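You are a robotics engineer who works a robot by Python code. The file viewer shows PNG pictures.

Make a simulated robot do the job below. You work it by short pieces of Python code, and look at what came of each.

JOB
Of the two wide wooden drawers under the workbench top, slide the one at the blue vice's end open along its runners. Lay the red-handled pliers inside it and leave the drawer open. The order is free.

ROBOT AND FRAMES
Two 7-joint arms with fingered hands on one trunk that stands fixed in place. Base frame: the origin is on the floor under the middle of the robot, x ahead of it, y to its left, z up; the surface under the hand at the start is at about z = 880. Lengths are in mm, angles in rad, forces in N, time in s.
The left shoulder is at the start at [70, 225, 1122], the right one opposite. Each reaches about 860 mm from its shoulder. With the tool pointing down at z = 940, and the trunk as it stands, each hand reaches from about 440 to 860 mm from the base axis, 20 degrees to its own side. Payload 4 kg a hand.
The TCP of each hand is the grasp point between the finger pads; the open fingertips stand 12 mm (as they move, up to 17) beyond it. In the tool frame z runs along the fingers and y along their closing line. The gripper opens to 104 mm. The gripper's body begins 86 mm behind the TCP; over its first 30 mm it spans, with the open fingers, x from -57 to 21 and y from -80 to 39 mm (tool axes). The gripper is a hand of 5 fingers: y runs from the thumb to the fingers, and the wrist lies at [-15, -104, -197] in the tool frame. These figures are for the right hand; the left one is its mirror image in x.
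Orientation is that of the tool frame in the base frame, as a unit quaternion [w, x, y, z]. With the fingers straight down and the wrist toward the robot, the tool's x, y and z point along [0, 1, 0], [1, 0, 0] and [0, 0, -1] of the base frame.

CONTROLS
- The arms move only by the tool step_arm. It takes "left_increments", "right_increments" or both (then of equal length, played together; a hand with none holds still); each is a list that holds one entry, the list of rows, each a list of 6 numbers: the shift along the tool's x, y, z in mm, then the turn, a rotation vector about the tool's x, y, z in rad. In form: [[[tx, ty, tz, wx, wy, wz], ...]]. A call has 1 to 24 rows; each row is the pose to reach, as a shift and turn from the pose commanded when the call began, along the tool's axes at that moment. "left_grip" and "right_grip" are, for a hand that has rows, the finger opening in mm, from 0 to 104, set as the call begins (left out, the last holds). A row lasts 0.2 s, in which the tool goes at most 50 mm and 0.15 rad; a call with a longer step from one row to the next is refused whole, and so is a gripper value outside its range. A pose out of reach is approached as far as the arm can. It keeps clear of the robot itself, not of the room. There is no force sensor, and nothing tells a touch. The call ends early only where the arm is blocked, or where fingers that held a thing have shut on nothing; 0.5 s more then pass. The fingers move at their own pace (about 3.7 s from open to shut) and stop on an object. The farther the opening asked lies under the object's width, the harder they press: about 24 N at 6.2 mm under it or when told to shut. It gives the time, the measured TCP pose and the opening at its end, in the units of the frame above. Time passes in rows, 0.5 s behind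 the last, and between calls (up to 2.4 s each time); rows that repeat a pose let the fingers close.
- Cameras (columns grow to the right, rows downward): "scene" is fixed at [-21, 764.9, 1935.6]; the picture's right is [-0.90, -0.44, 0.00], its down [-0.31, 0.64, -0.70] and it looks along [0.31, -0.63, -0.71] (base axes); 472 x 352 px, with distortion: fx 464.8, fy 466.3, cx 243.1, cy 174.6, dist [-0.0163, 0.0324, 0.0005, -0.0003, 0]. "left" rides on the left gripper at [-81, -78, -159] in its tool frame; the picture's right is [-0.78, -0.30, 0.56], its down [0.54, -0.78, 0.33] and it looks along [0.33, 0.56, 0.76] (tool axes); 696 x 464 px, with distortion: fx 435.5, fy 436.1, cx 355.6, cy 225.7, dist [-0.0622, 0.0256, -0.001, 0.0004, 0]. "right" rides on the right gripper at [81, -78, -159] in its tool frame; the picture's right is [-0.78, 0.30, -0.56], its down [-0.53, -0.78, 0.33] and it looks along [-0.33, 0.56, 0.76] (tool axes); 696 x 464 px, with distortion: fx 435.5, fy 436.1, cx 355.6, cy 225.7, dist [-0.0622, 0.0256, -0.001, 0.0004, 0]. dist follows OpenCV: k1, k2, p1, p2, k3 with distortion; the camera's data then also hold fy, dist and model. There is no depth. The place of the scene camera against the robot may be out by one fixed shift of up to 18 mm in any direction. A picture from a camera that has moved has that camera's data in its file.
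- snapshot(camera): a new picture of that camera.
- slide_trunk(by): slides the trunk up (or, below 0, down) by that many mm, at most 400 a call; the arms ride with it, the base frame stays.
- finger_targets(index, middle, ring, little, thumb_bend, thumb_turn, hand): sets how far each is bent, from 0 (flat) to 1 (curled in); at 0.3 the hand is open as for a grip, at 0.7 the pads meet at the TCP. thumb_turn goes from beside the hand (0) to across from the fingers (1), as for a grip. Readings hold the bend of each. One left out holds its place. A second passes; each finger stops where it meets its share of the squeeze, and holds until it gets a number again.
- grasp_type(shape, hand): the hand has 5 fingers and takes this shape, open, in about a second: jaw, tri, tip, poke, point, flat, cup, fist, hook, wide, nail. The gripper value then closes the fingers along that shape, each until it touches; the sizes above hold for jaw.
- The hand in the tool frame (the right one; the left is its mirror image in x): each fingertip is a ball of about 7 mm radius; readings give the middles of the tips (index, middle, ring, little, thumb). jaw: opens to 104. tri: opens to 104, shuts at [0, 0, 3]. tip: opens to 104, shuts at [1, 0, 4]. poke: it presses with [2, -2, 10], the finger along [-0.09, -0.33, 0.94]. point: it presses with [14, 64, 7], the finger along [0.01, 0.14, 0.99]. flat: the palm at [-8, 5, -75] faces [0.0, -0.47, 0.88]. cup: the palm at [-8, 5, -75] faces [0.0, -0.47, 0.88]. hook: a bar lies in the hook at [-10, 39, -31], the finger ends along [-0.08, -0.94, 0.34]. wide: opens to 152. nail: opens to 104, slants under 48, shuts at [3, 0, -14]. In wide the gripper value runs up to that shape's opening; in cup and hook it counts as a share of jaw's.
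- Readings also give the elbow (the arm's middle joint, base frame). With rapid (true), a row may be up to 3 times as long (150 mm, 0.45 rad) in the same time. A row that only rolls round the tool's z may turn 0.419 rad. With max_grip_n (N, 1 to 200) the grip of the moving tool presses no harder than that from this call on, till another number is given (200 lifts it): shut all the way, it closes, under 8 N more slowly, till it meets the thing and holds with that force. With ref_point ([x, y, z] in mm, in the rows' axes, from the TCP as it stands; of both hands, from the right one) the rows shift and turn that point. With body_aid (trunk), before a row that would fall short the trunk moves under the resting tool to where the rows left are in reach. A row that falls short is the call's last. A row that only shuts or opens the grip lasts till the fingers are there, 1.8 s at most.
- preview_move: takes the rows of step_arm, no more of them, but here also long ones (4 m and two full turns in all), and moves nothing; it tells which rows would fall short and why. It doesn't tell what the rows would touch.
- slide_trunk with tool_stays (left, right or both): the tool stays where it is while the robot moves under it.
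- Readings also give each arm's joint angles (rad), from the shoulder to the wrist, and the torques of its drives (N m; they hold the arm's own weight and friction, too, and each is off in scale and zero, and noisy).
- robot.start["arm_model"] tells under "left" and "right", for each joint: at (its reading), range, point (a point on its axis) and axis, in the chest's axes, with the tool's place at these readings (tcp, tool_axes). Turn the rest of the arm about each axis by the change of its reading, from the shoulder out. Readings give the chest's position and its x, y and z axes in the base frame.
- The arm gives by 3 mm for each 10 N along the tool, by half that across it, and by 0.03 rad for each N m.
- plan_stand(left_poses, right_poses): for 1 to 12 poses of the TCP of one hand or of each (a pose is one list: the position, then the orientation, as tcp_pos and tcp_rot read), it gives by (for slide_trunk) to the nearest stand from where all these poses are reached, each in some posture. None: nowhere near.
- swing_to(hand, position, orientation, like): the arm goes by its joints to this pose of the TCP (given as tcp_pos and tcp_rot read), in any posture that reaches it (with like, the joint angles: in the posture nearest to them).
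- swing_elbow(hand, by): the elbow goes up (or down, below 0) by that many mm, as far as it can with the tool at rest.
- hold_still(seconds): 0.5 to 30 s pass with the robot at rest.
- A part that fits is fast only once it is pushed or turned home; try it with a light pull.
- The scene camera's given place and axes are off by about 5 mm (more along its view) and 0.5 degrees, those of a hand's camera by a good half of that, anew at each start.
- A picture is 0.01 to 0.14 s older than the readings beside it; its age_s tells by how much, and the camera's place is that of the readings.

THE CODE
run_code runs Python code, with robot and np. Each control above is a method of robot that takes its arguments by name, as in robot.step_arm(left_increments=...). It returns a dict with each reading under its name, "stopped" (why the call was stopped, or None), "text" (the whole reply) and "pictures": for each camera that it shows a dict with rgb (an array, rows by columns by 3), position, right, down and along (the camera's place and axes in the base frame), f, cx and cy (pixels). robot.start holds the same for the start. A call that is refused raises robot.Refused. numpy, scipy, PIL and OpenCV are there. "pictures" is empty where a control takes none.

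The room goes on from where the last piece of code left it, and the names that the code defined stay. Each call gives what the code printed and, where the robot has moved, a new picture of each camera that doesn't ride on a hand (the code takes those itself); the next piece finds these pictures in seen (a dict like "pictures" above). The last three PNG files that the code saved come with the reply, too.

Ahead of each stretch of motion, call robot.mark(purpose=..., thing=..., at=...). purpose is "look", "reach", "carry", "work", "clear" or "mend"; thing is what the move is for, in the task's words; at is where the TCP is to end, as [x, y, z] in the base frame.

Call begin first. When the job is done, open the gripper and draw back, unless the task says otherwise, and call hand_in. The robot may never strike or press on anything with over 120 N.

Request:
begin()

```text
The code runs in /workdir/runs/start0.
time: 0.0
left_tcp_pos: [593.5, 104.6, 1099.0]
left_tcp_rot: [0.0, 0.706, 0.708, 0.0]
left_width: 103.7
left_shape: jaw
left_bend: [0.3, 0.3, 0.3, 0.3, 0.3, 0.97]
left_fingertips: [[-5.5, 58.0, 3.1], [11.5, 59.0, 3.7], [28.5, 59.7, 0.2], [43.0, 56.3, -18.9], [-0.4, -59.5, 2.1]]
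left_joint angles: [1.365, 0.291, -0.681, 1.641, 0.698, -2.011, 0.757]
left_joint torques: [14.62, 1.5, 4.91, 1.77, -0.68, 0.49, -0.04]
left_elbow: [385.2, 309.3, 1071.8]
right_tcp_pos: [481.1, -376.0, 1152.8]
right_tcp_rot: [0.0, 0.706, 0.708, 0.0]
right_width: 103.8
right_shape: jaw
right_bend: [0.3, 0.3, 0.3, 0.3, 0.3, 0.97]
right_fingertips: [[6.7, 57.7, 2.6], [-10.5, 58.8, 4.2], [-27.8, 59.5, 0.0], [-43.0, 57.1, -19.6], [-0.7, -58.9, 1.8]]
right_joint angles: [-0.054, 2.07, 0.433, 1.854, 1.866, -1.166, 0.496]
right_joint torques: [7.29, 11.38, 7.03, -5.0, -0.19, 1.24, -0.11]
right_elbow: [94.5, -511.7, 1291.3]
trunk travel left (down, up): [-617.0, 323.0]
chest position: [0.4, 0.2, 1121.1]
chest axes: [[1.0, 0.0004, -0.0002], [-0.0004, 1.0, 0.0001], [0.0002, -0.0001, 1.0]]
at 0 s; pictures: scene
```

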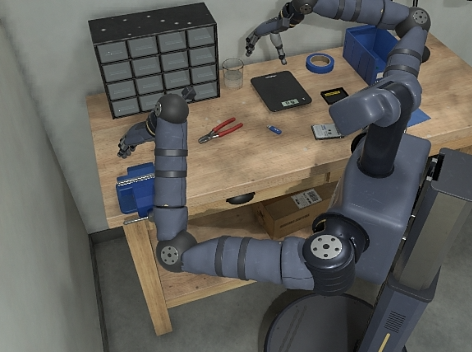

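```python
from PIL import Image
import cv2, json
print(robot.start.keys())
print(robot.start['arm_model'])
def save(p,name,s=1,crop=None):
    im=Image.fromarray(p['rgb'])
    if crop: im=im.crop(crop)
    im=im.resize((int(im.width*s),int(im.height*s)),Image.BICUBIC); im.save(name)
P0={}
for c in ['scene','left','right']:
    r=robot.snapshot(camera=c); P0[c]=r['pictures'][c]
    print({k:v for k,v in P0[c].items() if k!='rgb'})
save(P0['scene'],'s.png',3); save(P0['left'],'l.png',2); save(P0['right'],'r.png',2)
```

```text
dict_keys(['stopped', 'text', 'time', 'left_tcp_pos', 'left_tcp_rot', 'left_width', 'left_shape', 'left_bend', 'left_fingertips', 'left_joint angles', 'left_joint torques', 'left_elbow', 'right_tcp_pos', 'right_tcp_rot', 'right_width', 'right_shape', 'right_bend', 'right_fingertips', 'right_joint angles', 'right_joint torques', 'right_elbow', 'trunk travel left (down, up)', 'chest position', 'chest axes', 'pictures', 'arm_model'])
{'left': {'at': [1.36397, 0.2906, -0.68103, 1.64061, 0.69778, -2.0101, 0.75747], 'range': [[-1.15192, 2.96706], [-0.40143, 2.56563], [-2.56563, 2.56563], [0.03491, 2.51327], [-2.86234, 2.86234], [-2.00713, 2.00713], [-3.00197, 3.00197]], 'point': [[69.8, 155.1, 0.1], [69.8, 225.1, 0.1], [162.6, 253.5, -19.4], [386.0, 307.6, -50.3], [431.9, 250.8, 19.7], [488.7, 119.8, 174.7], [521.8, 119.8, 130.8]], 'axis': [[0.0, -1.0, 0.0001], [0.2051, 0.0001, 0.9787], [-0.9377, -0.2865, 0.1966], [0.0888, -0.7444, -0.6618], [-0.2697, 0.6216, -0.7354], [-0.5481, -0.727, -0.4135], [-0.6019, -0.0005, 0.7986]], 'slides': [False, False, False, False, False, False, False], 'tcp': [593.2, 104.9, -22.5], 'tool_axes': [[-0.0008, 1.0, 0.0], [1.0, 0.0008, 0.0001], [0.0001, 0.0, -1.0]]}, 'right': {'at': [-0.05445, 2.06926, 0.43197, 1.85319, 1.86523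, -1.16605, 0.49498], 'range': [[-1.15192, 2.96706], [-0.40143, 2.56563], [-2.56563, 2.56563], [0.03491, 2.51327], [-2.86234, 2.86234], [-2.00713, 2.00713], [-3.00197, 3.00197]], 'point': [[69.8, -154.9, 0.1], [69.8, -224.9, 0.1], [72.4, -311.8, 47.4], [96.9, -510.7, 164.0], [190.1, -483.1, 192.1], [376.2, -390.9, 228.4], [409.3, -390.9, 184.5]], 'axis': [[0.0, -1.0, 0.0001], [-0.9985, 0.0, 0.0542], [0.0259, -0.8782, 0.4775], [-0.3748, 0.4343, 0.8191], [0.8828, 0.4371, 0.1722], [0.3798, -0.8798, 0.2859], [0.6018, 0.0002, -0.7986]], 'slides': [False, False, False, False, False, False, False], 'tcp': [480.7, -375.9, 31.1], 'tool_axes': [[-0.0005, 1.0, -0.0001], [1.0, 0.0005, 0.0], [0.0, -0.0001, -1.0]]}}
{'position': array([ -21. ,  764.9, 1935.6]), 'right': array([-0.8976, -0.4407,  0.    ]), 'down': array([-0.3145,  0.6406, -0.7005]), 'along': array([ 0.3087, -0.6288, -0.7136]), 'f': 464.8, 'cx': 243.1, 'cy': 174.6, 'fy': 466.3, 'dist': array([-0.0163,  0.0324,  0.0005, -0.0003,  0.    ]), 'model': 'radial', 'age_s': 0.082}
{'position': array([ 516.5,   23.7, 1256.2]), 'right': array([-0.295 , -0.7764, -0.557 ]), 'down': array([-0.7779,  0.5336, -0.3318]), 'along': array([ 0.5548,  0.3353, -0.7614]), 'f': 435.5, 'cx': 355.6, 'cy': 225.7, 'fy': 436.1, 'dist': array([-0.0622,  0.0256, -0.001 ,  0.0004,  0.    ]), 'model': 'radial', 'age_s': 0.032}
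{'position': array([ 403.4, -295.3, 1312.8]), 'right': array([ 0.2971, -0.7757,  0.5568]), 'down': array([-0.7767, -0.5355, -0.3316]), 'along': array([ 0.5554, -0.3339, -0.7616]), 'f': 435.5, 'cx': 355.6, 'cy': 225.7, 'fy': 436.1, 'dist': array([-0.0622,  0.0256, -0.001 ,  0.0004,  0.    ]), 'model': 'radial', 'age_s': 0.026}
at 0 s; pictures: s.png, l.png, r.png
```

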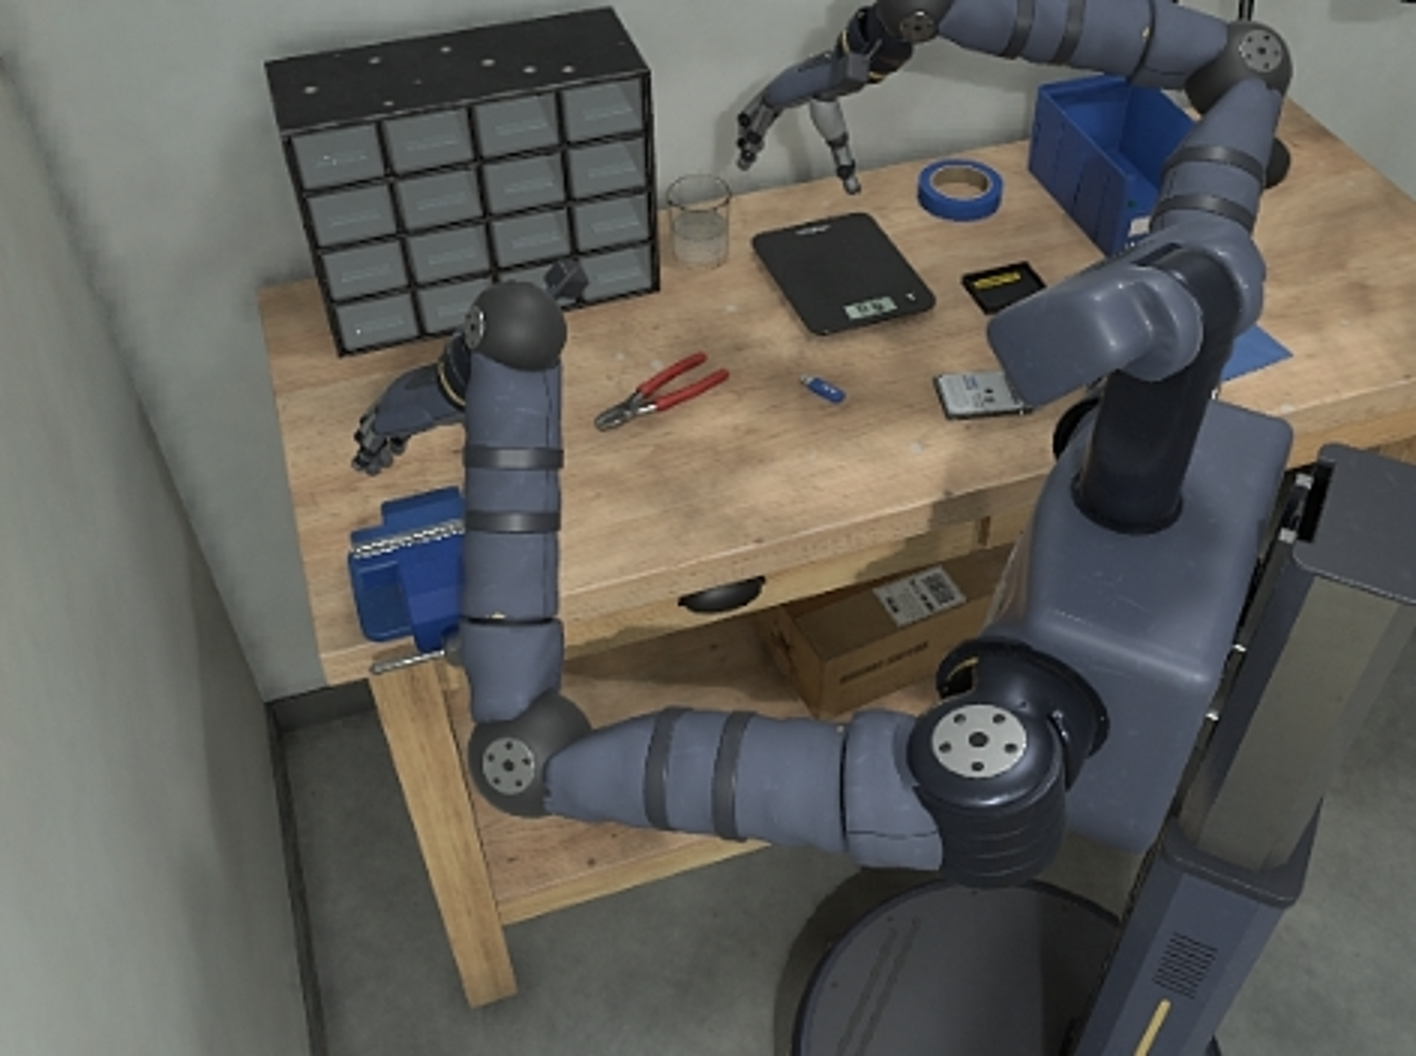

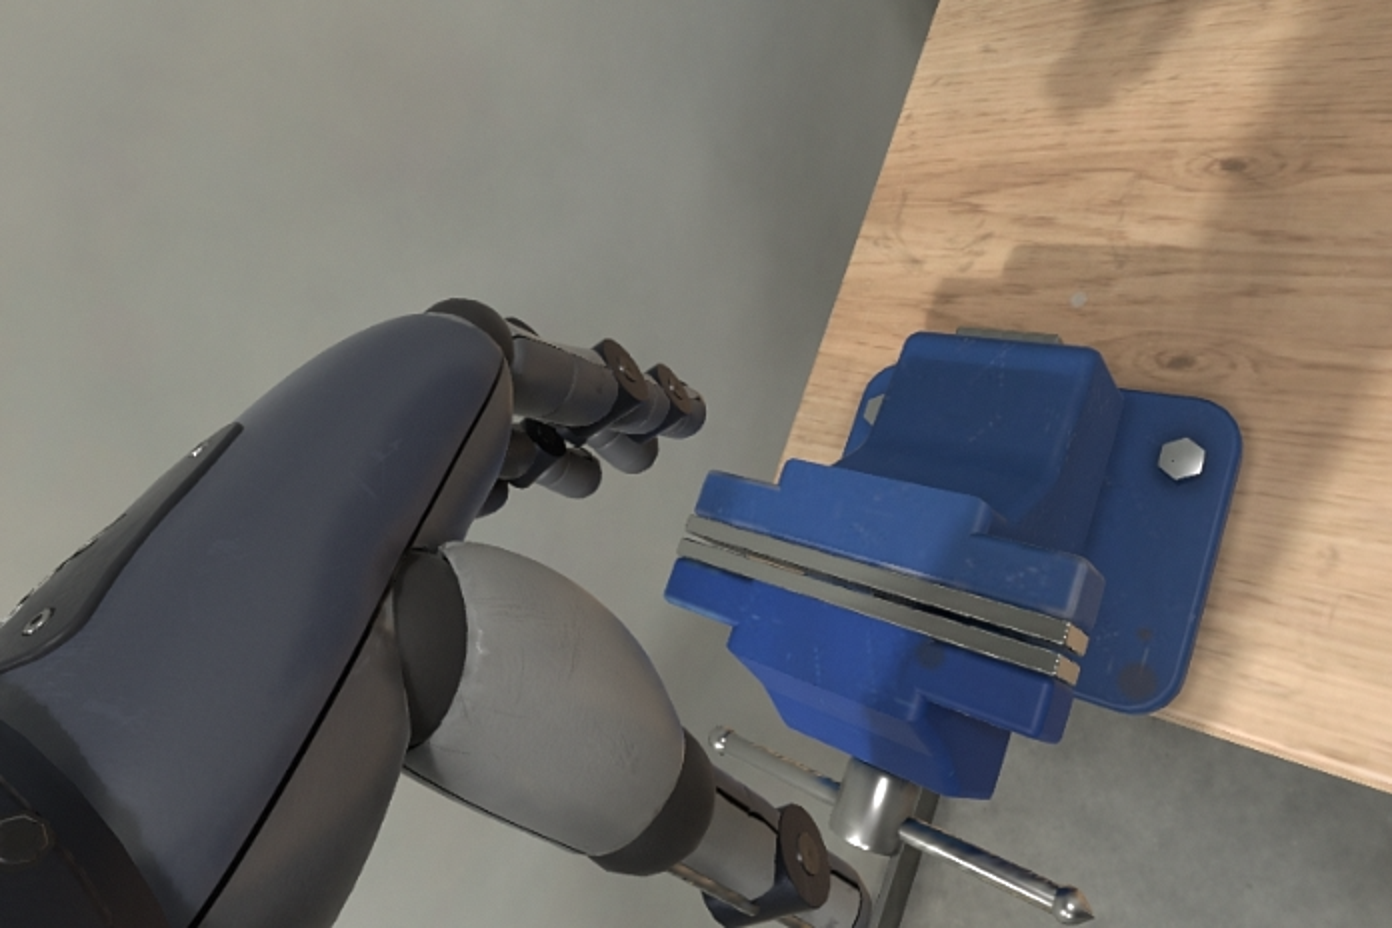

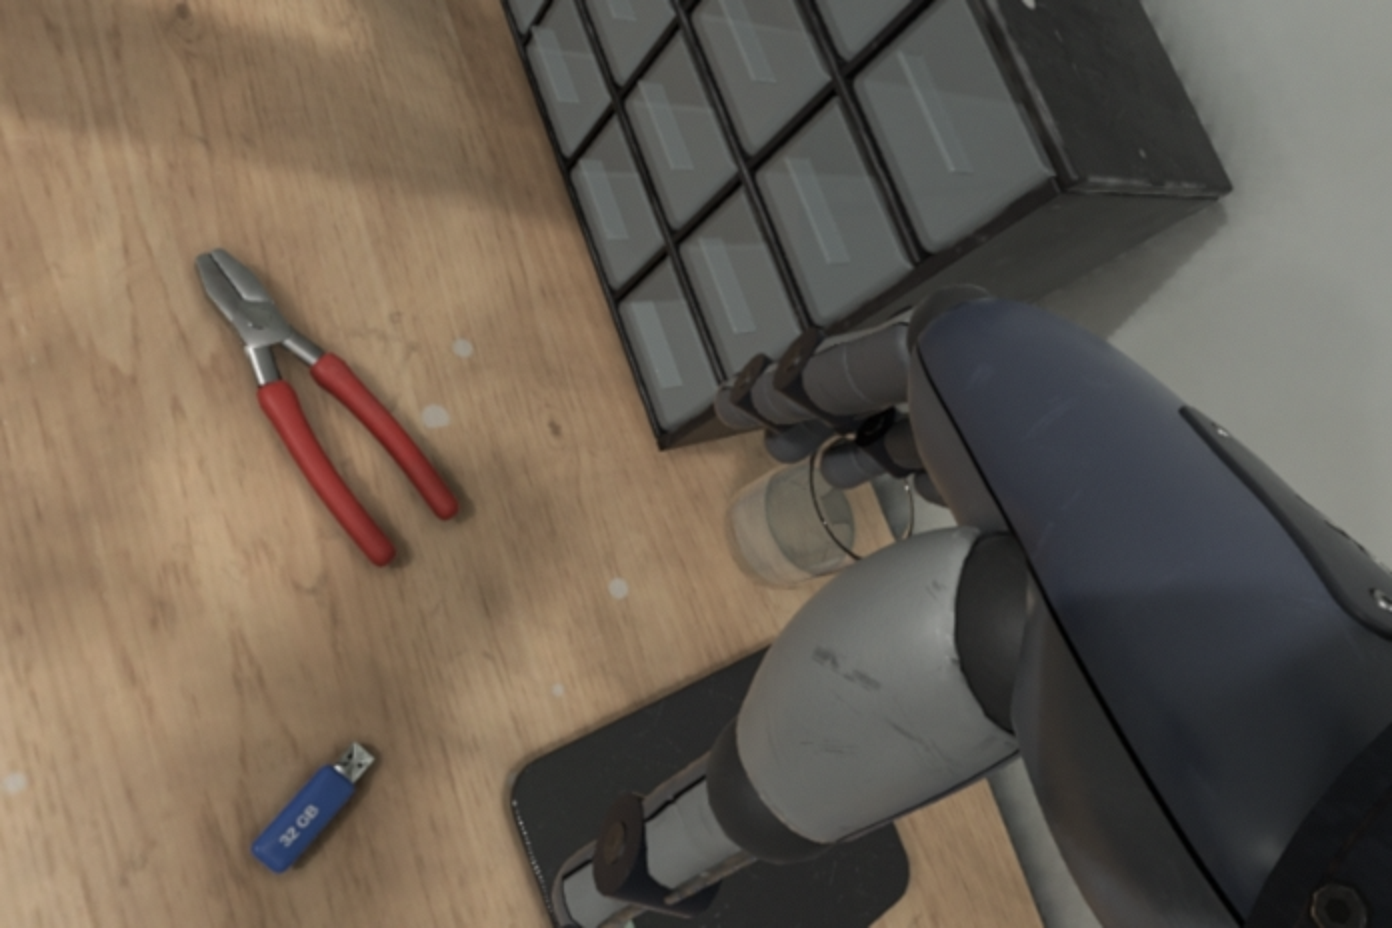

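```python
np.set_printoptions(precision=3,suppress=True,linewidth=160)
def ray(p,u,v):
    K=np.array([[p['f'],0,p['cx']],[0,p.get('fy',p['f']),p['cy']],[0,0,1]])
    x=cv2.undistortPoints(np.array([[[u,v]]],float),K,np.array(p['dist'],float))[0,0]
    d=x[0]*p['right']+x[1]*p['down']+p['along']
    return np.array(p['position'],float),d/np.linalg.norm(d)
def hit(p,u,v,z=880,s=1,o=(0,0)):
    c,d=ray(p,(u+.5)/s-.5+o[0],(v+.5)/s-.5+o[1]); return c+d*(z-c[2])/d[2]
def proj(p,X):
    X=np.atleast_2d(np.array(X,float))-p['position']
    Y=np.stack([X@p['right'],X@p['down'],X@p['along']],1)
    K=np.array([[p['f'],0,p['cx']],[0,p.get('fy',p['f']),p['cy']],[0,0,1]])
    return cv2.projectPoints(Y,np.zeros(3),np.zeros(3),K,np.array(p['dist'],float))[0][:,0]
def tri(obs):
    A=np.zeros((3,3));b=np.zeros(3);R=[]
    for p,u,v,s in obs:
        c,d=ray(p,(u+.5)/s-.5,(v+.5)/s-.5);M=np.eye(3)-np.outer(d,d);A+=M;b+=M@c;R.append((M,c))
    X=np.linalg.solve(A,b); return X,[round(float(np.linalg.norm(M@(X-c))),1) for M,c in R]
S,L,Rr=P0['scene'],P0['left'],P0['right']
print('plier tip',tri([(S,598,425,3),(Rr,208,254,2)]))
print('plier h1',tri([(S,727,374,3),(Rr,386,560,2)]))
print('plier h2',tri([(S,704,357,3),(Rr,450,514,2)]))
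print('usb',tri([(S,841,399,3),(Rr,266,860,2)]))
print('cab corner',tri([(S,659,291,3),(Rr,662,448,2)]))
for uv in [(328,668),(259,290),(600,560),(1000,466),(1300,400),(1416,378),(680,600),(764,578)]:
    print(uv,hit(S,*uv,s=3))
for uv in [(1160,712),(1390,782),(940,0),(780,480)]:
    print(uv,hit(L,*uv,s=2))
save(S,'s.png',8,(170,150,350,250))
save(S,'s2.png',8,(90,150,250,260))
```

```text
plier tip (array([ 615.878, -200.406,  923.944]), [1.9, 1.9])
plier h1 (array([ 529.615, -337.238,  927.084]), [5.2, 5.2])
plier h2 (array([ 564.222, -351.054,  929.105]), [3.8, 3.8])
usb (array([ 402.878, -358.512,  918.958]), [9.5, 9.5])
cab corner (array([ 662.463, -432.574,  934.387]), [0.1, 0.1])
(328, 668) [699.024 178.952 880.   ]
(259, 290) [1158.017 -275.788  880.   ]
(600, 560) [534.308 -60.121 880.   ]
(1000, 466) [ 207.649 -378.569  880.   ]
(1300, 400) [ -70.843 -640.507  880.   ]
(1416, 378) [-187.181 -742.315  880.   ]
(680, 600) [434.499 -47.915 880.   ]
(764, 578) [ 371.222 -112.233  880.   ]
(1160, 712) [569.619  53.124 880.   ]
(1390, 782) [519.839   1.057 880.   ]
(940, 0) [969.956 -54.514 880.   ]
(780, 480) [750.107 158.168 880.   ]
at 0 s; pictures: s.png, s2.png
```

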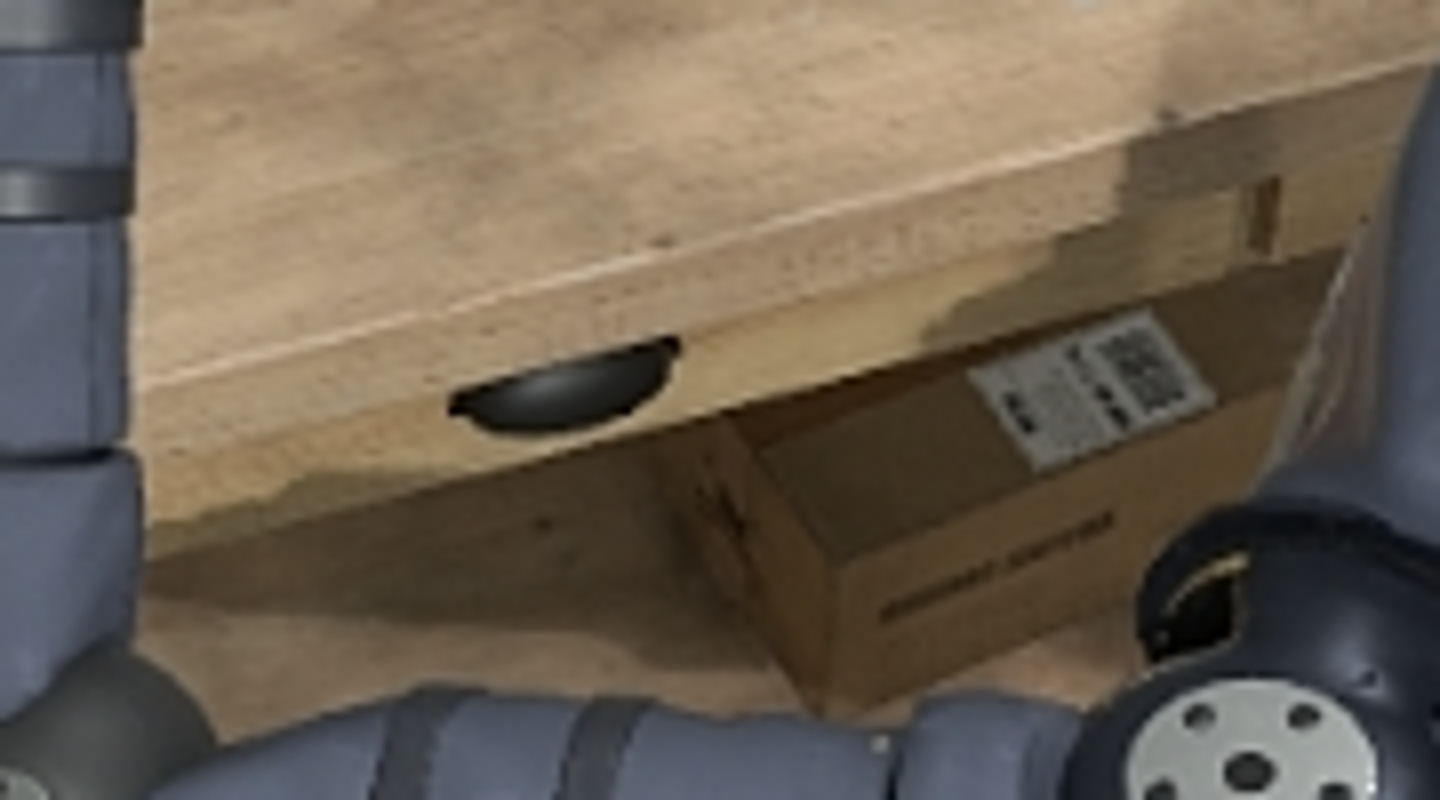

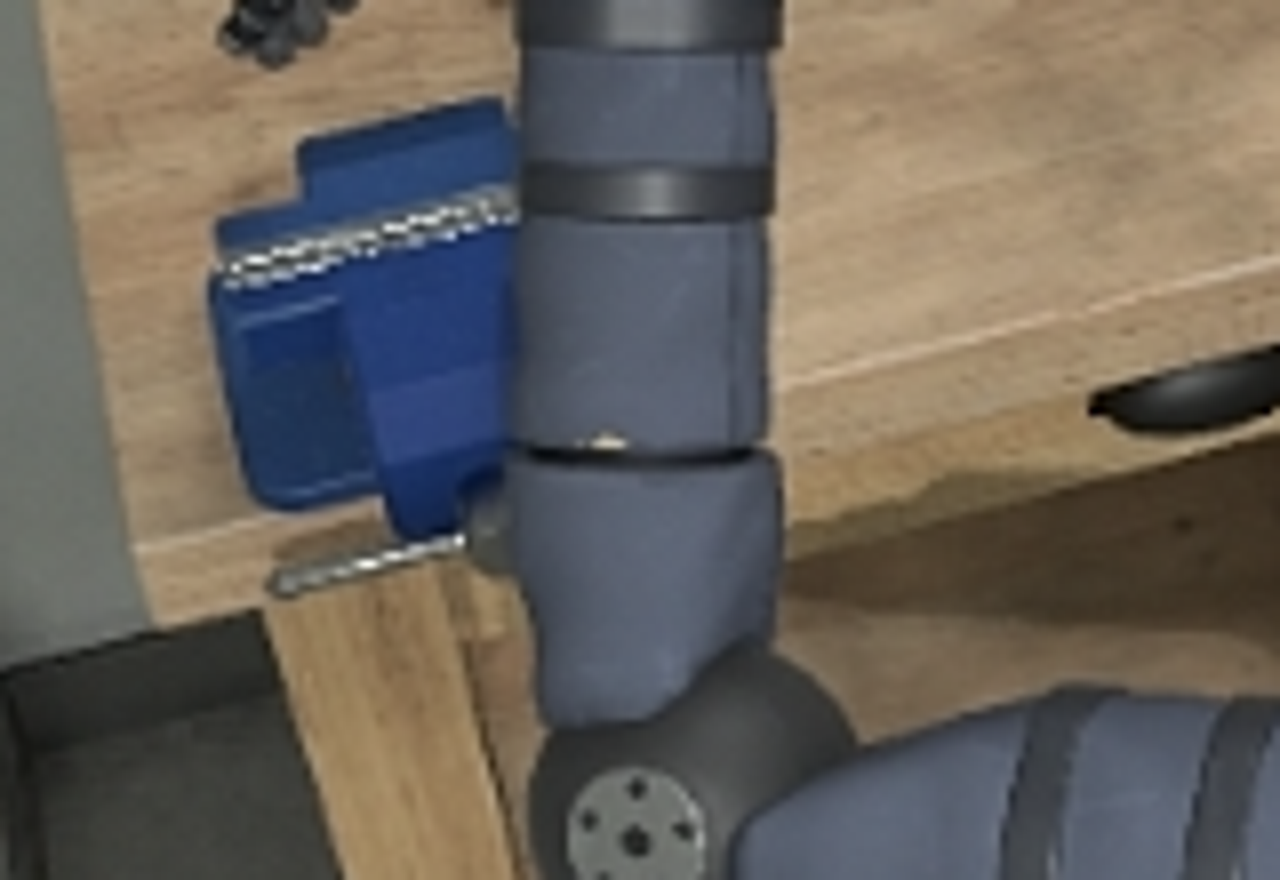

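```python
from scipy.spatial.transform import Rotation as Rot
def q2R(q): return Rot.from_quat([q[1],q[2],q[3],q[0]]).as_matrix()
def R2q(R):
    q=Rot.from_matrix(R).as_quat(); return [float(q[3]),float(q[0]),float(q[1]),float(q[2])]
st=robot.start
im=cv2.resize(S['rgb'],None,fx=6,fy=6,interpolation=cv2.INTER_CUBIC)
for h in ['left','right']:
    R=q2R(st[h+'_tcp_rot']);T=np.array(st[h+'_tcp_pos'])
    pts=np.array(st[h+'_fingertips'])@R.T+T
    pts=np.vstack([pts,st[h+'_elbow'],np.array(st['arm_model'][h]['point'][5])+st['chest position'],np.array(st['arm_model'][h]['point'][1])+st['chest position'],P0[h]['position']])
    for u in proj(S,pts):
        cv2.circle(im,tuple(int(x) for x in (u+.5)*6-.5),4,(255,0,0),-1)
Image.fromarray(im).crop((600,0,2000,1100)).save('a.png')
for z in [860,880,900,920,940]:
    a=hit(S,145,388,z,8,(170,150));b=hit(S,1400,68,z,8,(170,150));c=hit(S,133,553,z,8,(90,150));d=hit(S,259,290,z,3)
    e=(a-b)/np.linalg.norm(a-b);n=np.array([e[1],-e[0],0])
    print(z,np.degrees(np.arctan2(e[1],e[0])),'scene front',a@n,c@n,'end',c@e,d@e,'depth',d@n-c@n)
    print('    left',[hit(L,*uv,z,2)@n for uv in [(1160,712),(1390,785)]],[hit(L,*uv,z,2)@e for uv in [(940,0),(780,480)]])
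    print('    pl',hit(S,598,425,z+5,3),hit(Rr,208,254,z+5,2),hit(S,659,291,z,3),hit(Rr,662,448,z,2))
```

```text
860 45.403871013586176 scene front 405.64187809984224 406.26900821635337 end 625.8754465181663 618.3120279846441 depth 641.7066542044299
    left [np.float64(369.22506223784865), np.float64(369.3963701004064)] [np.float64(656.1579050786681), np.float64(653.0917499422853)]
    pl [ 650.657 -255.828  865.   ] [ 650.54  -185.644  865.   ] [ 713.356 -521.606  860.   ] [ 713.262 -459.537  860.   ]
880 45.40387101358619 scene front 387.8353423228256 388.4508114107665 end 624.0912396924368 616.6684574276672 depth 629.7745855133844
    left [np.float64(368.3124425819663), np.float64(368.4751028997204)] [np.float64(642.1930106234762), np.float64(639.2816336363303)]
    pl [ 638.11 -236.76  885.  ] [ 639.502 -190.542  885.   ] [ 699.701 -497.685  880.   ] [ 699.575 -452.283  880.   ]
900 45.40387101358619 scene front 370.0288065458088 370.63261460517947 end 622.3070328667075 615.0248868706906 depth 617.8425168223389
    left [np.float64(367.3998229260839), np.float64(367.5538356990345)] [np.float64(628.2281161682841), np.float64(625.4715173303754)]
    pl [ 625.563 -217.692  905.   ] [ 628.464 -195.439  905.   ] [ 686.047 -473.763  900.   ] [ 685.889 -445.029  900.   ]
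920 45.4038710135862 scene front 352.22227076879193 352.81441779959226 end 620.5228260409776 613.3813163137136 depth 605.9104481312932
    left [np.float64(366.4872032702013), np.float64(366.6325684983484)] [np.float64(614.2632217130921), np.float64(611.6614010244201)]
    pl [ 613.015 -198.623  925.   ] [ 617.426 -200.337  925.   ] [ 672.392 -449.841  920.   ] [ 672.202 -437.774  920.   ]
940 45.40387101358617 scene front 334.41573499177514 334.9962209940049 end 618.7386192152486 611.7377457567375 depth 593.9783794402476
    left [np.float64(365.57458361431867), np.float64(365.71130129766226)] [np.float64(600.2983272579008), np.float64(597.8512847184655)]
    pl [ 600.468 -179.555  945.   ] [ 606.388 -205.235  945.   ] [ 658.737 -425.92   940.   ] [ 658.516 -430.52   940.   ]
at 0 s; pictures: a.png
```

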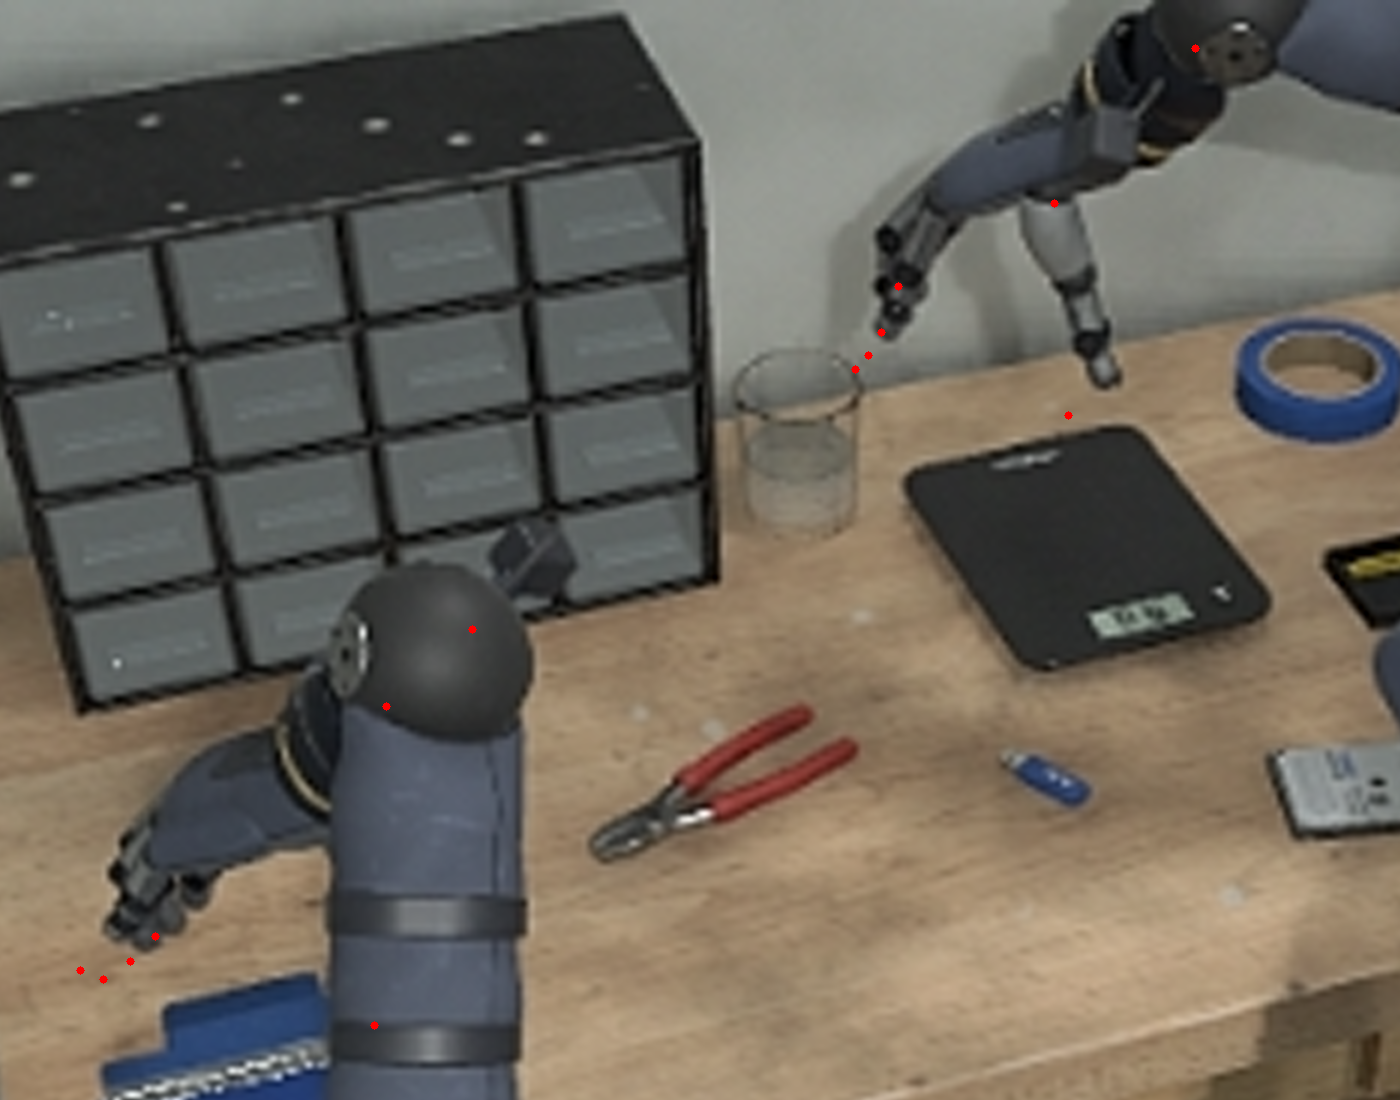

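```python
from scipy.optimize import least_squares
def adj(p,x):
    q=dict(p);R=Rot.from_rotvec(x[3:6]).as_matrix()
    q['position']=np.array(p['position'])+x[:3]
    for k in ['right','down','along']: q[k]=R@np.array(p[k])
    return q
def tips(st,h):
    return np.array(st[h+'_fingertips'])@q2R(st[h+'_tcp_rot']).T+np.array(st[h+'_tcp_pos'])
tl,tr=tips(st,'left'),tips(st,'right')
f6=lambda u,v:np.array([(u+600+.5)/6-.5,(v+.5)/6-.5])
known=[(tr[4],f6(1103,374)),(tr[0],f6(889,326)),(tl[0],f6(119,926)),(tl[1],f6(143,935)),(tl[2],f6(170,917)),(tl[3],f6(195,893)),(np.array(st['arm_model']['left']['point'][5])+st['chest position'],f6(432,662))]
shared=[((640,713),(462,348),0),((712,728),(434,416),0),((862,616),(618,588),0),((1232,896),(14,783),0),((717,581),(662,448),0),((848,748),(381,551),6),((802,715),(446,506),6),((1076,793),(275,851),5)]
def res(x):
    Sa=adj(S,x[:6]);Ra=adj(Rr,x[6:12]);La=adj(L,x[12:18]);z=x[18];r=[]
    for X,u in known: r+=list((proj(Sa,X)[0]-u)/0.6)
    for a,b,h in shared:
        X=hit(Ra,*b,z+h,2); r+=list((proj(Sa,X)[0]-f6(*a))/0.5)
    a=hit(Sa,145,388,z,8,(170,150));b=hit(Sa,1400,68,z,8,(170,150));c=hit(Sa,133,553,z,8,(90,150));d=hit(Sa,259,290,z,3)
    e=(a-b)/np.linalg.norm(a-b);n=np.array([e[1],-e[0],0])
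    r+=[(hit(La,*uv,z,2)-a)@n/2.5 for uv in [(1160,712),(1390,785)]]
    r+=[(hit(La,*uv,z,2)-c)@e/2.5 for uv in [(940,0),(780,480)]]+[(d-c)@e/4]
    r+=list(x[:3]/12)+list(x[3:6]/0.008)+list(x[6:9]/3)+list(x[9:12]/0.005)+list(x[12:15]/3)+list(x[15:18]/0.005)
    return np.array(r)
x0=np.zeros(19);x0[18]=880
sol=least_squares(res,x0,x_scale=np.array(([1]*3+[.001]*3)*3+[1]),loss='soft_l1');print(sol.x,sol.fun)
print(np.sqrt(np.diag(np.linalg.inv(sol.jac.T@sol.jac))))
```

```text
[  9.22   10.961  -5.347   0.01   -0.001   0.     -0.611  -1.63   -0.001  -0.002  -0.      0.001   0.75    1.509   1.042   0.003  -0.001  -0.001 881.28 ] [  0.056  -0.278   0.103   0.485  21.306  -8.268   7.836  -4.006  -6.918   6.016 -20.097  10.223  -0.181  -0.234   0.068   0.269   0.691   0.291   0.123
  -0.313 -67.765   4.385  -0.025   0.091  -0.381   0.018  -0.017  -0.445   0.544  -0.889  -0.048   0.172   0.42   -1.31   -0.882   0.768   0.913  -0.446
   1.277  -0.072   0.037  -0.204  -0.543  -0.     -0.346  -0.017   0.244   0.25    0.503   0.347   0.538  -0.165  -0.193]
[7.78  5.121 8.143 0.004 0.005 0.004 2.277 3.01  2.541 0.005 0.004 0.005 2.563 3.027 3.053 0.006 0.004 0.005 4.753]
at 0 s; pictures: none, as the robot has not moved
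```

```python
known=[(tr[4],f6(1103,374)),(tr[0],f6(889,326)),(tl[3],f6(119,926)),(tl[2],f6(143,935)),(tl[1],f6(170,917)),(tl[0],f6(195,893)),(np.array(st['arm_model']['left']['point'][5])+st['chest position'],f6(432,662))]
shared.pop(3)
sol=least_squares(res,x0,x_scale=np.array(([1]*3+[.001]*3)*3+[1]));print(sol.x,sol.fun)
print(np.sqrt(np.diag(np.linalg.inv(sol.jac.T@sol.jac))))
XS=sol.x[:6];Sa=adj(S,XS);Ra=adj(Rr,sol.x[6:12]);La=adj(L,sol.x[12:18]);ZT=880
a=hit(Sa,145,388,ZT,8,(170,150));b=hit(Sa,1400,68,ZT,8,(170,150));c=hit(Sa,133,553,ZT,8,(90,150))
E=(a-b)/np.linalg.norm(a-b);N=np.array([E[1],-E[0],0]);Z=np.array([0,0,1.])
B=np.stack([N,E,Z],1)  # bench coords -> base
print(E,N,a@B,b@B,c@B)
def hitn(p,u,v,n,s=1,o=(0,0)):
    c,d=ray(p,(u+.5)/s-.5+o[0],(v+.5)/s-.5+o[1]); return (c+d*(n-c@N)/(d@N))@B
n0=a@N
print('cam',Sa['position']@B)
print('top lower edge',hitn(Sa,800,303,n0,8,(170,150)),hitn(Sa,155,628,n0,8,(90,150)))
print('leg foot',hit(Sa,472,1007,0,3)@B,hit(Sa,516,995,0,3)@B)
for dn in [0,10,20,30,40,50]:
    print(dn,'bottom',hitn(Sa,800,387,n0+dn,8,(170,150)),'ears',hitn(Sa,450,408,n0+dn,8,(170,150)),hitn(Sa,682,348,n0+dn,8,(170,150)),'right end',hitn(Sa,1250,258,n0+dn,8,(170,150)),'left',hitn(Sa,478,640,n0+dn,8,(90,150)))
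for uv in [(208,254),(258,325),(381,551),(446,506),(272,385),(325,365)]:
    print('pl',hit(Ra,*uv,886,2),hit(Ra,*uv,886,2)@B)
print('vice bar',tri([(Sa,378,667,3),(La,720,741,2)])[0]@B)
for h in ['left','right']: print(np.array(st[h+'_tcp_pos'])@B)
save(S,'s.png',20,(215,175,275,215))
```

```text
[  7.903   9.587  -3.168   0.011   0.002   0.004  -0.473  -1.353  -0.496  -0.002   0.001  -0.001   0.456   1.579   0.956   0.003  -0.001  -0.001 879.405] [ 0.155 -0.215  0.296  0.284  0.521  0.188  0.093  0.145 -0.132  0.142 -0.248  0.07  -0.649 -0.479 -0.204  0.166  0.398  0.333  0.212 -0.158  0.106 -0.038
 -0.693  0.332 -0.252 -0.254  0.25  -0.115  0.066  0.152  0.373 -0.774 -1.166  0.659  0.799 -0.264  1.333  0.309  0.441 -0.158 -0.451 -0.165 -0.305  0.109
 -0.135  0.152  0.526  0.319  0.518 -0.109 -0.168]
[4.829 3.224 4.778 0.003 0.004 0.003 2.148 2.516 2.435 0.004 0.004 0.004 2.338 2.54  2.769 0.005 0.004 0.005 3.018]
[0.703 0.711 0.   ] [ 0.711 -0.703  0.   ] [365.707 403.789 880.   ] [ 365.707 -120.66   880.   ] [366.311 645.475 880.   ]
cam [-553.984  541.39  1932.432]
top lower edge [365.707 138.817 831.856] [365.707 646.657 837.085]
leg foot [414.523 608.559  -0.   ] [411.585 544.301   0.   ]
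0 bottom [365.707 136.676 780.074] ears [365.707 285.754 823.654] [365.707 188.866 823.299] right end [365.707 -66.307 786.159] left [365.707 534.669 781.582]
10 bottom [375.707 132.275 767.545] ears [375.707 282.974 811.598] [375.707 185.033 811.239] right end [375.707 -72.915 773.695] left [375.707 534.596 769.068]
20 bottom [385.707 127.874 755.015] ears [385.707 280.195 799.542] [385.707 181.2   799.179] right end [385.707 -79.522 761.231] left [385.707 534.523 756.555]
30 bottom [395.707 123.474 742.485] ears [395.707 277.415 787.486] [395.707 177.367 787.119] right end [395.707 -86.13  748.768] left [395.707 534.45  744.041]
40 bottom [405.707 119.073 729.955] ears [405.707 274.635 775.43 ] [405.707 173.534 775.06 ] right end [405.707 -92.738 736.304] left [405.707 534.377 731.528]
50 bottom [415.707 114.673 717.425] ears [415.707 271.856 763.374] [415.707 169.701 763.   ] right end [415.707 -99.345 723.84 ] left [415.707 534.304 719.014]
pl [ 637.882 -193.14   886.   ] [589.315 311.294 886.   ]
pl [ 619.521 -231.426  886.   ] [603.187 271.164 886.   ]
pl [ 550.842 -338.607  886.   ] [629.739 146.666 886.   ]
pl [ 588.521 -355.22   886.   ] [668.209 161.354 886.   ]
pl [ 596.052 -253.478  886.   ] [602.011 238.981 886.   ]
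pl [ 620.465 -267.528  886.   ] [629.247 246.161 886.   ]
vice bar [293.866 592.286 930.438]
[ 348.372  491.753 1099.   ]
[ 606.455   71.035 1152.8  ]
at 0 s; pictures: s.png
```

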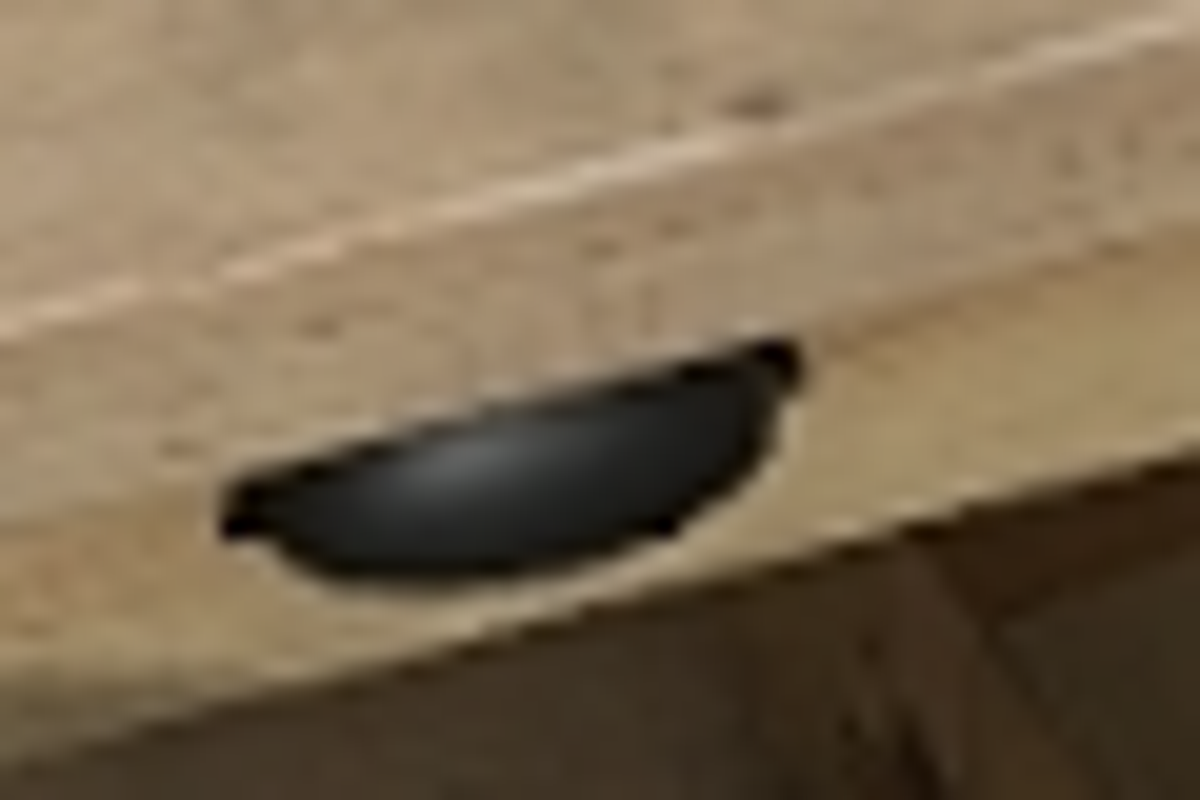

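```python
AM=st['arm_model']
def fk(h,q,chest=(0,0,1121.1)):
    m=AM[h];R=np.eye(3);t=np.zeros(3);pts=[];axs=[]
    for i in range(7):
        p=np.array(m['point'][i]);a=np.array(m['axis'][i]);a=a/np.linalg.norm(a)
        pts.append(R@p+t+chest);axs.append(R@a)
        Ri=Rot.from_rotvec(a*(q[i]-m['at'][i])).as_matrix()
        t=R@(p-Ri@p)+t;R=R@Ri
    return R@np.array(m['tcp'])+t+chest,R@np.array(m['tool_axes']).T,np.array(pts),np.array(axs)
def ik(h,T,Rt,q0,chest,w=0.3):
    lo,hi=np.array(AM[h]['range']).T
    q0=np.clip(q0,lo+1e-3,hi-1e-3)
    def f(q):
        p,R,_,_=fk(h,q,chest); return np.r_[p-T,200*Rot.from_matrix(R@Rt.T).as_rotvec(),w*(q-q0)]
    s=least_squares(f,q0,bounds=(lo,hi));return s.x,np.linalg.norm(s.fun[:6])
Rh=np.stack([-E,-Z,N],1)
R0=q2R(st['left_tcp_rot'])
print(Rot.from_matrix(Rh@R0.T).as_rotvec(),np.linalg.norm(Rot.from_matrix(Rh@R0.T).as_rotvec()))
rng=np.random.default_rng(0)
lo,hi=np.array(AM['left']['range']).T
for dz in [0,150]:
  for n in [400,160]:
    print('dz',dz,'n',n)
    for k in range(7):
        q,e=ik('left',B@[n,230,785],Rh,rng.uniform(lo,hi) if k else np.array(st['left_joint angles']),(0,0,1121+dz))
        if e<2: print(q,fk('left',q,(0,0,1121+dz))[2][3])
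def hity(p,u,v,y,s=1):
    c,d=ray(p,(u+.5)/s-.5,(v+.5)/s-.5); return c+d*(y-c[1])/d[1]
for y in [90,110,130]: print(y,hity(Sa,1140,850,y,3),hity(Sa,1205,685,y,3),hity(Sa,1020,630,y,3),hity(Sa,1290,425,-y,3))
print(robot.plan_stand(left_poses=[list(B@[n,230,785])+R2q(Rh) for n in [400,280,160]])['text'])
```

```text
[-1.764  0.722  1.762] 2.5953182573948554
dz 0 n 400
[-0.291 -0.401 -0.449  1.967  0.01  -1.041  2.512] [  1.074  88.131 828.101]
[ 1.722 -0.211 -2.566  1.967 -0.009 -1.012 -0.698] [ 389.122  145.403 1152.918]
[-0.096 -0.097 -0.665  1.967  0.016 -1.036  2.953] [ 54.128 180.838 793.796]
dz 0 n 160
[-0.979 -0.401 -0.043  2.493  0.633 -1.125  1.815] [-170.809   95.366  935.068]
[-0.966 -0.248 -0.105  2.494 -2.539  1.031 -1.176] [-181.703  142.081  923.147]
[-0.979 -0.401 -0.043  2.493  0.633 -1.125  1.815] [-170.811   95.367  935.07 ]
[ 0.59   0.937 -1.952  2.493 -0.609 -1.048 -1.853] [180.644 480.007 942.024]
[2.967 2.218 2.007 2.494 2.727 0.809 0.772] [ 41.205 477.47  909.372]
dz 150 n 400
[-0.27  -0.401 -0.238  1.515  0.294 -0.638  2.159] [  8.151  91.797 974.853]
[-0.27  -0.401 -0.238  1.515  0.294 -0.638  2.159] [  8.152  91.797 974.853]
[ 0.202  0.203 -1.116  1.515 -0.162 -0.566 -2.591] [144.121 274.035 952.644]
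dz 150 n 160
[-0.792 -0.401  0.151  1.967  0.894 -0.937  1.445] [-133.234   98.938 1042.643]
[ 0.894  0.479 -2.566  1.967 -0.8   -1.216 -1.122] [ 291.529  367.575 1071.424]
[-0.801 -0.069 -0.097  1.967 -2.25   0.66  -1.388] [-152.526  200.432 1027.594]
[-0.544  0.556 -0.677  1.967 -0.129 -0.289 -2.955] [ -65.187  388.75  1017.469]
90 [-45.88   90.    925.252] [ -45.464   90.    1145.809] [  88.848   90.    1134.507] [ -42.312  -90.    1244.427]
110 [-44.922 110.    954.68 ] [ -44.518  110.    1168.793] [  85.869  110.    1157.822] [ -42.988 -110.    1228.51 ]
130 [-43.964 130.    984.109] [ -43.572  130.    1191.777] [  82.891  130.    1181.136] [ -43.664 -130.    1212.593]
by: 0.0
at 0 s; pictures: scene
```

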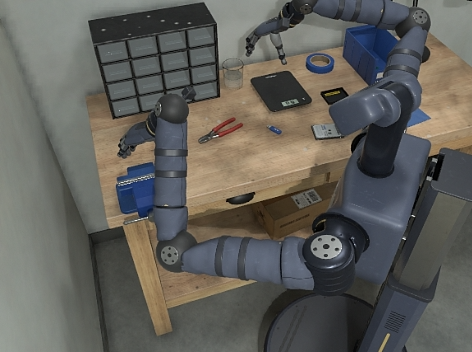

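```python
from scipy.interpolate import CubicSpline, PchipInterpolator
from scipy.spatial.transform import Slerp
def rows_from(T0,R0,poses):
    return [[float(x) for x in np.r_[R0.T@(T-T0),Rot.from_matrix(R0.T@R).as_rotvec()]] for T,R in poses]
def bez(P,t):
    P=[np.array(p,float) for p in P]
    while len(P)>1: P=[a*(1-t)+b*t for a,b in zip(P[:-1],P[1:])]
    return P[0]
def ease(n,r=0.2):
    t=(np.arange(n)+.5)/n;v=np.minimum(1,np.minimum(t,1-t)/r+0.1);return np.cumsum(v)/v.sum()
def slerp(Ra,Rb,t): return Rot.from_rotvec(Rot.from_matrix(Rb@Ra.T).as_rotvec()*t).as_matrix()@Ra
def path(P,Ra,Rb,n,r=0.2,rend=1.0): return [(bez(P,t),slerp(Ra,Rb,min(1,t/rend))) for t in ease(n,r)]
def steps(T0,R0,ps):
    ps=[(T0,R0)]+ps
    return max(np.linalg.norm(a[0]-b[0]) for a,b in zip(ps[:-1],ps[1:])),max(Rot.from_matrix(a[1].T@b[1]).magnitude() for a,b in zip(ps[:-1],ps[1:]))
T0=np.array(st['left_tcp_pos'])
for dz in [0,120]:
    Ts=T0+[0,0,dz]
    ps=path([Ts,B@[260,330,1080+dz*.7],B@[220,235,900],B@[290,232,770]],R0,Rh,23)
    print(steps(Ts,R0,ps))
    q=np.array(st['left_joint angles'])
    for T,R in ps[::2]:
        q,e=ik('left',T,R,q,(0,0,1121+dz));pts=fk('left',q,(0,0,1121+dz))[2]
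        print(np.round(T@B),q,round(e,1),np.round(pts[3]@B),np.round(pts[5]@B))
    if dz==0: print(robot.preview_move(left_increments=[rows_from(T0,R0,ps)])['text'])
```

```text
(np.float64(26.686403647063496), 0.13462408642327872)
[ 346.  487. 1098.] [ 1.379  0.311 -0.709  1.657  0.742 -2.007  0.82 ] 0.0 [  53.  494. 1075.] [ 261.  426. 1296.]
[ 331.  460. 1093.] [ 1.408  0.383 -0.782  1.751  0.899 -2.007  1.085] 0.0 [  34.  505. 1085.] [ 244.  411. 1293.]
[ 309.  418. 1078.] [ 1.393  0.458 -0.82   1.917  1.066 -2.007  1.486] 0.0 [  11.  515. 1081.] [ 215.  387. 1278.]
[ 289.  377. 1053.] [ 1.297  0.494 -0.79   2.095  1.144 -2.007  1.866] 0.0 [  -4.  515. 1054.] [ 183.  364. 1250.]
[ 273.  341. 1022.] [ 1.137  0.5   -0.741  2.266  1.131 -1.998  2.197] 0.0 [ -16.  507. 1010.] [ 154.  342. 1212.]
[262. 309. 986.] [ 0.944  0.504 -0.727  2.417  1.032 -1.948  2.476] 0.0 [-36. 489. 960.] [ 127.  321. 1164.]
[256. 283. 946.] [ 0.787  0.566 -0.824  2.513  0.881 -1.784  2.741] 2.7 [-73. 476. 929.] [ 108.  302. 1111.]
[255. 262. 903.] [ 0.687  0.647 -1.007  2.513  0.689 -1.533  3.002] 13.1 [-110.  469.  916.] [ 103.  289. 1053.]
[260. 246. 859.] [ 0.22   0.533 -0.881  2.513  0.321 -1.433  3.002] 2.3 [-163.  373.  839.] [ 83. 259. 991.]
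[271. 236. 815.] [-0.106  0.392 -0.773  2.405  0.131 -1.204  3.002] 0.0 [-201.  277.  811.] [ 81. 238. 934.]
[283. 233. 783.] [-0.275  0.256 -0.689  2.285  0.072 -1.013  3.002] 0.0 [-210.  209.  806.] [ 88. 223. 891.]
[290. 232. 770.] [-0.326  0.193 -0.656  2.228  0.063 -0.936  3.002] 0.0 [-208.  183.  807.] [ 93. 217. 874.]
left hand would fall short: row 13, 14, 15, 16, 17, 18, 19 (row 13: joint 4 at its end (1 is at the shoulder); short by 8.0 mm and 0.035 rad; another posture of the arm reaches the last pose; with body_aid the robot looks for a place from which the rows are in reach)
left fingertips at the last pose, as now bent (base frame): [[375.0, -36.0, 712.0], [364.0, -49.0, 711.0], [349.0, -58.0, 710.0], [325.0, -56.0, 713.0], [370.0, -40.0, 829.0]]
(np.float64(31.316290070311723), 0.13462408642327872)
[ 346.  487. 1217.] [ 1.375  0.311 -0.707  1.659  0.739 -2.007  0.819] 0.0 [  53.  494. 1194.] [ 261.  426. 1415.]
[ 331.  460. 1205.] [ 1.382  0.381 -0.773  1.764  0.878 -2.007  1.081] 0.0 [  34.  504. 1197.] [ 244.  411. 1405.]
[ 309.  418. 1177.] [ 1.32   0.453 -0.801  1.947  1.009 -2.007  1.472] 0.0 [  10.  512. 1180.] [ 215.  387. 1377.]
[ 289.  377. 1137.] [ 1.16   0.481 -0.763  2.138  1.027 -2.007  1.823] 0.0 [  -8.  506. 1135.] [ 183.  364. 1334.]
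[ 273.  341. 1089.] [ 0.942  0.497 -0.736  2.306  0.949 -1.963  2.111] 0.0 [ -34.  487. 1079.] [ 154.  342. 1279.]
[ 262.  309. 1036.] [ 0.684  0.524 -0.751  2.424  0.78  -1.844  2.33 ] 0.0 [ -77.  456. 1024.] [ 127.  321. 1215.]
[256. 283. 980.] [ 0.398  0.554 -0.789  2.462  0.55  -1.636  2.494] 0.0 [-134.  412.  981.] [ 105.  301. 1145.]
[255. 262. 924.] [ 0.123  0.555 -0.808  2.404  0.335 -1.361  2.637] 0.0 [-187.  359.  957.] [  89.  279. 1074.]
[260. 246. 869.] [-0.097  0.498 -0.787  2.265  0.187 -1.07   2.771] 0.0 [-221.  302.  944.] [  81.  258. 1003.]
[271. 236. 818.] [-0.242  0.383 -0.735  2.076  0.112 -0.798  2.887] 0.0 [-229.  246.  935.] [ 81. 238. 937.]
[283. 233. 783.] [-0.3    0.274 -0.688  1.915  0.097 -0.614  2.961] 0.0 [-220.  208.  930.] [ 88. 223. 892.]
[290. 232. 770.] [-0.312  0.226 -0.668  1.846  0.099 -0.543  2.99 ] 0.0 [-212.  194.  927.] [ 93. 217. 874.]
at 0 s; pictures: scene
```

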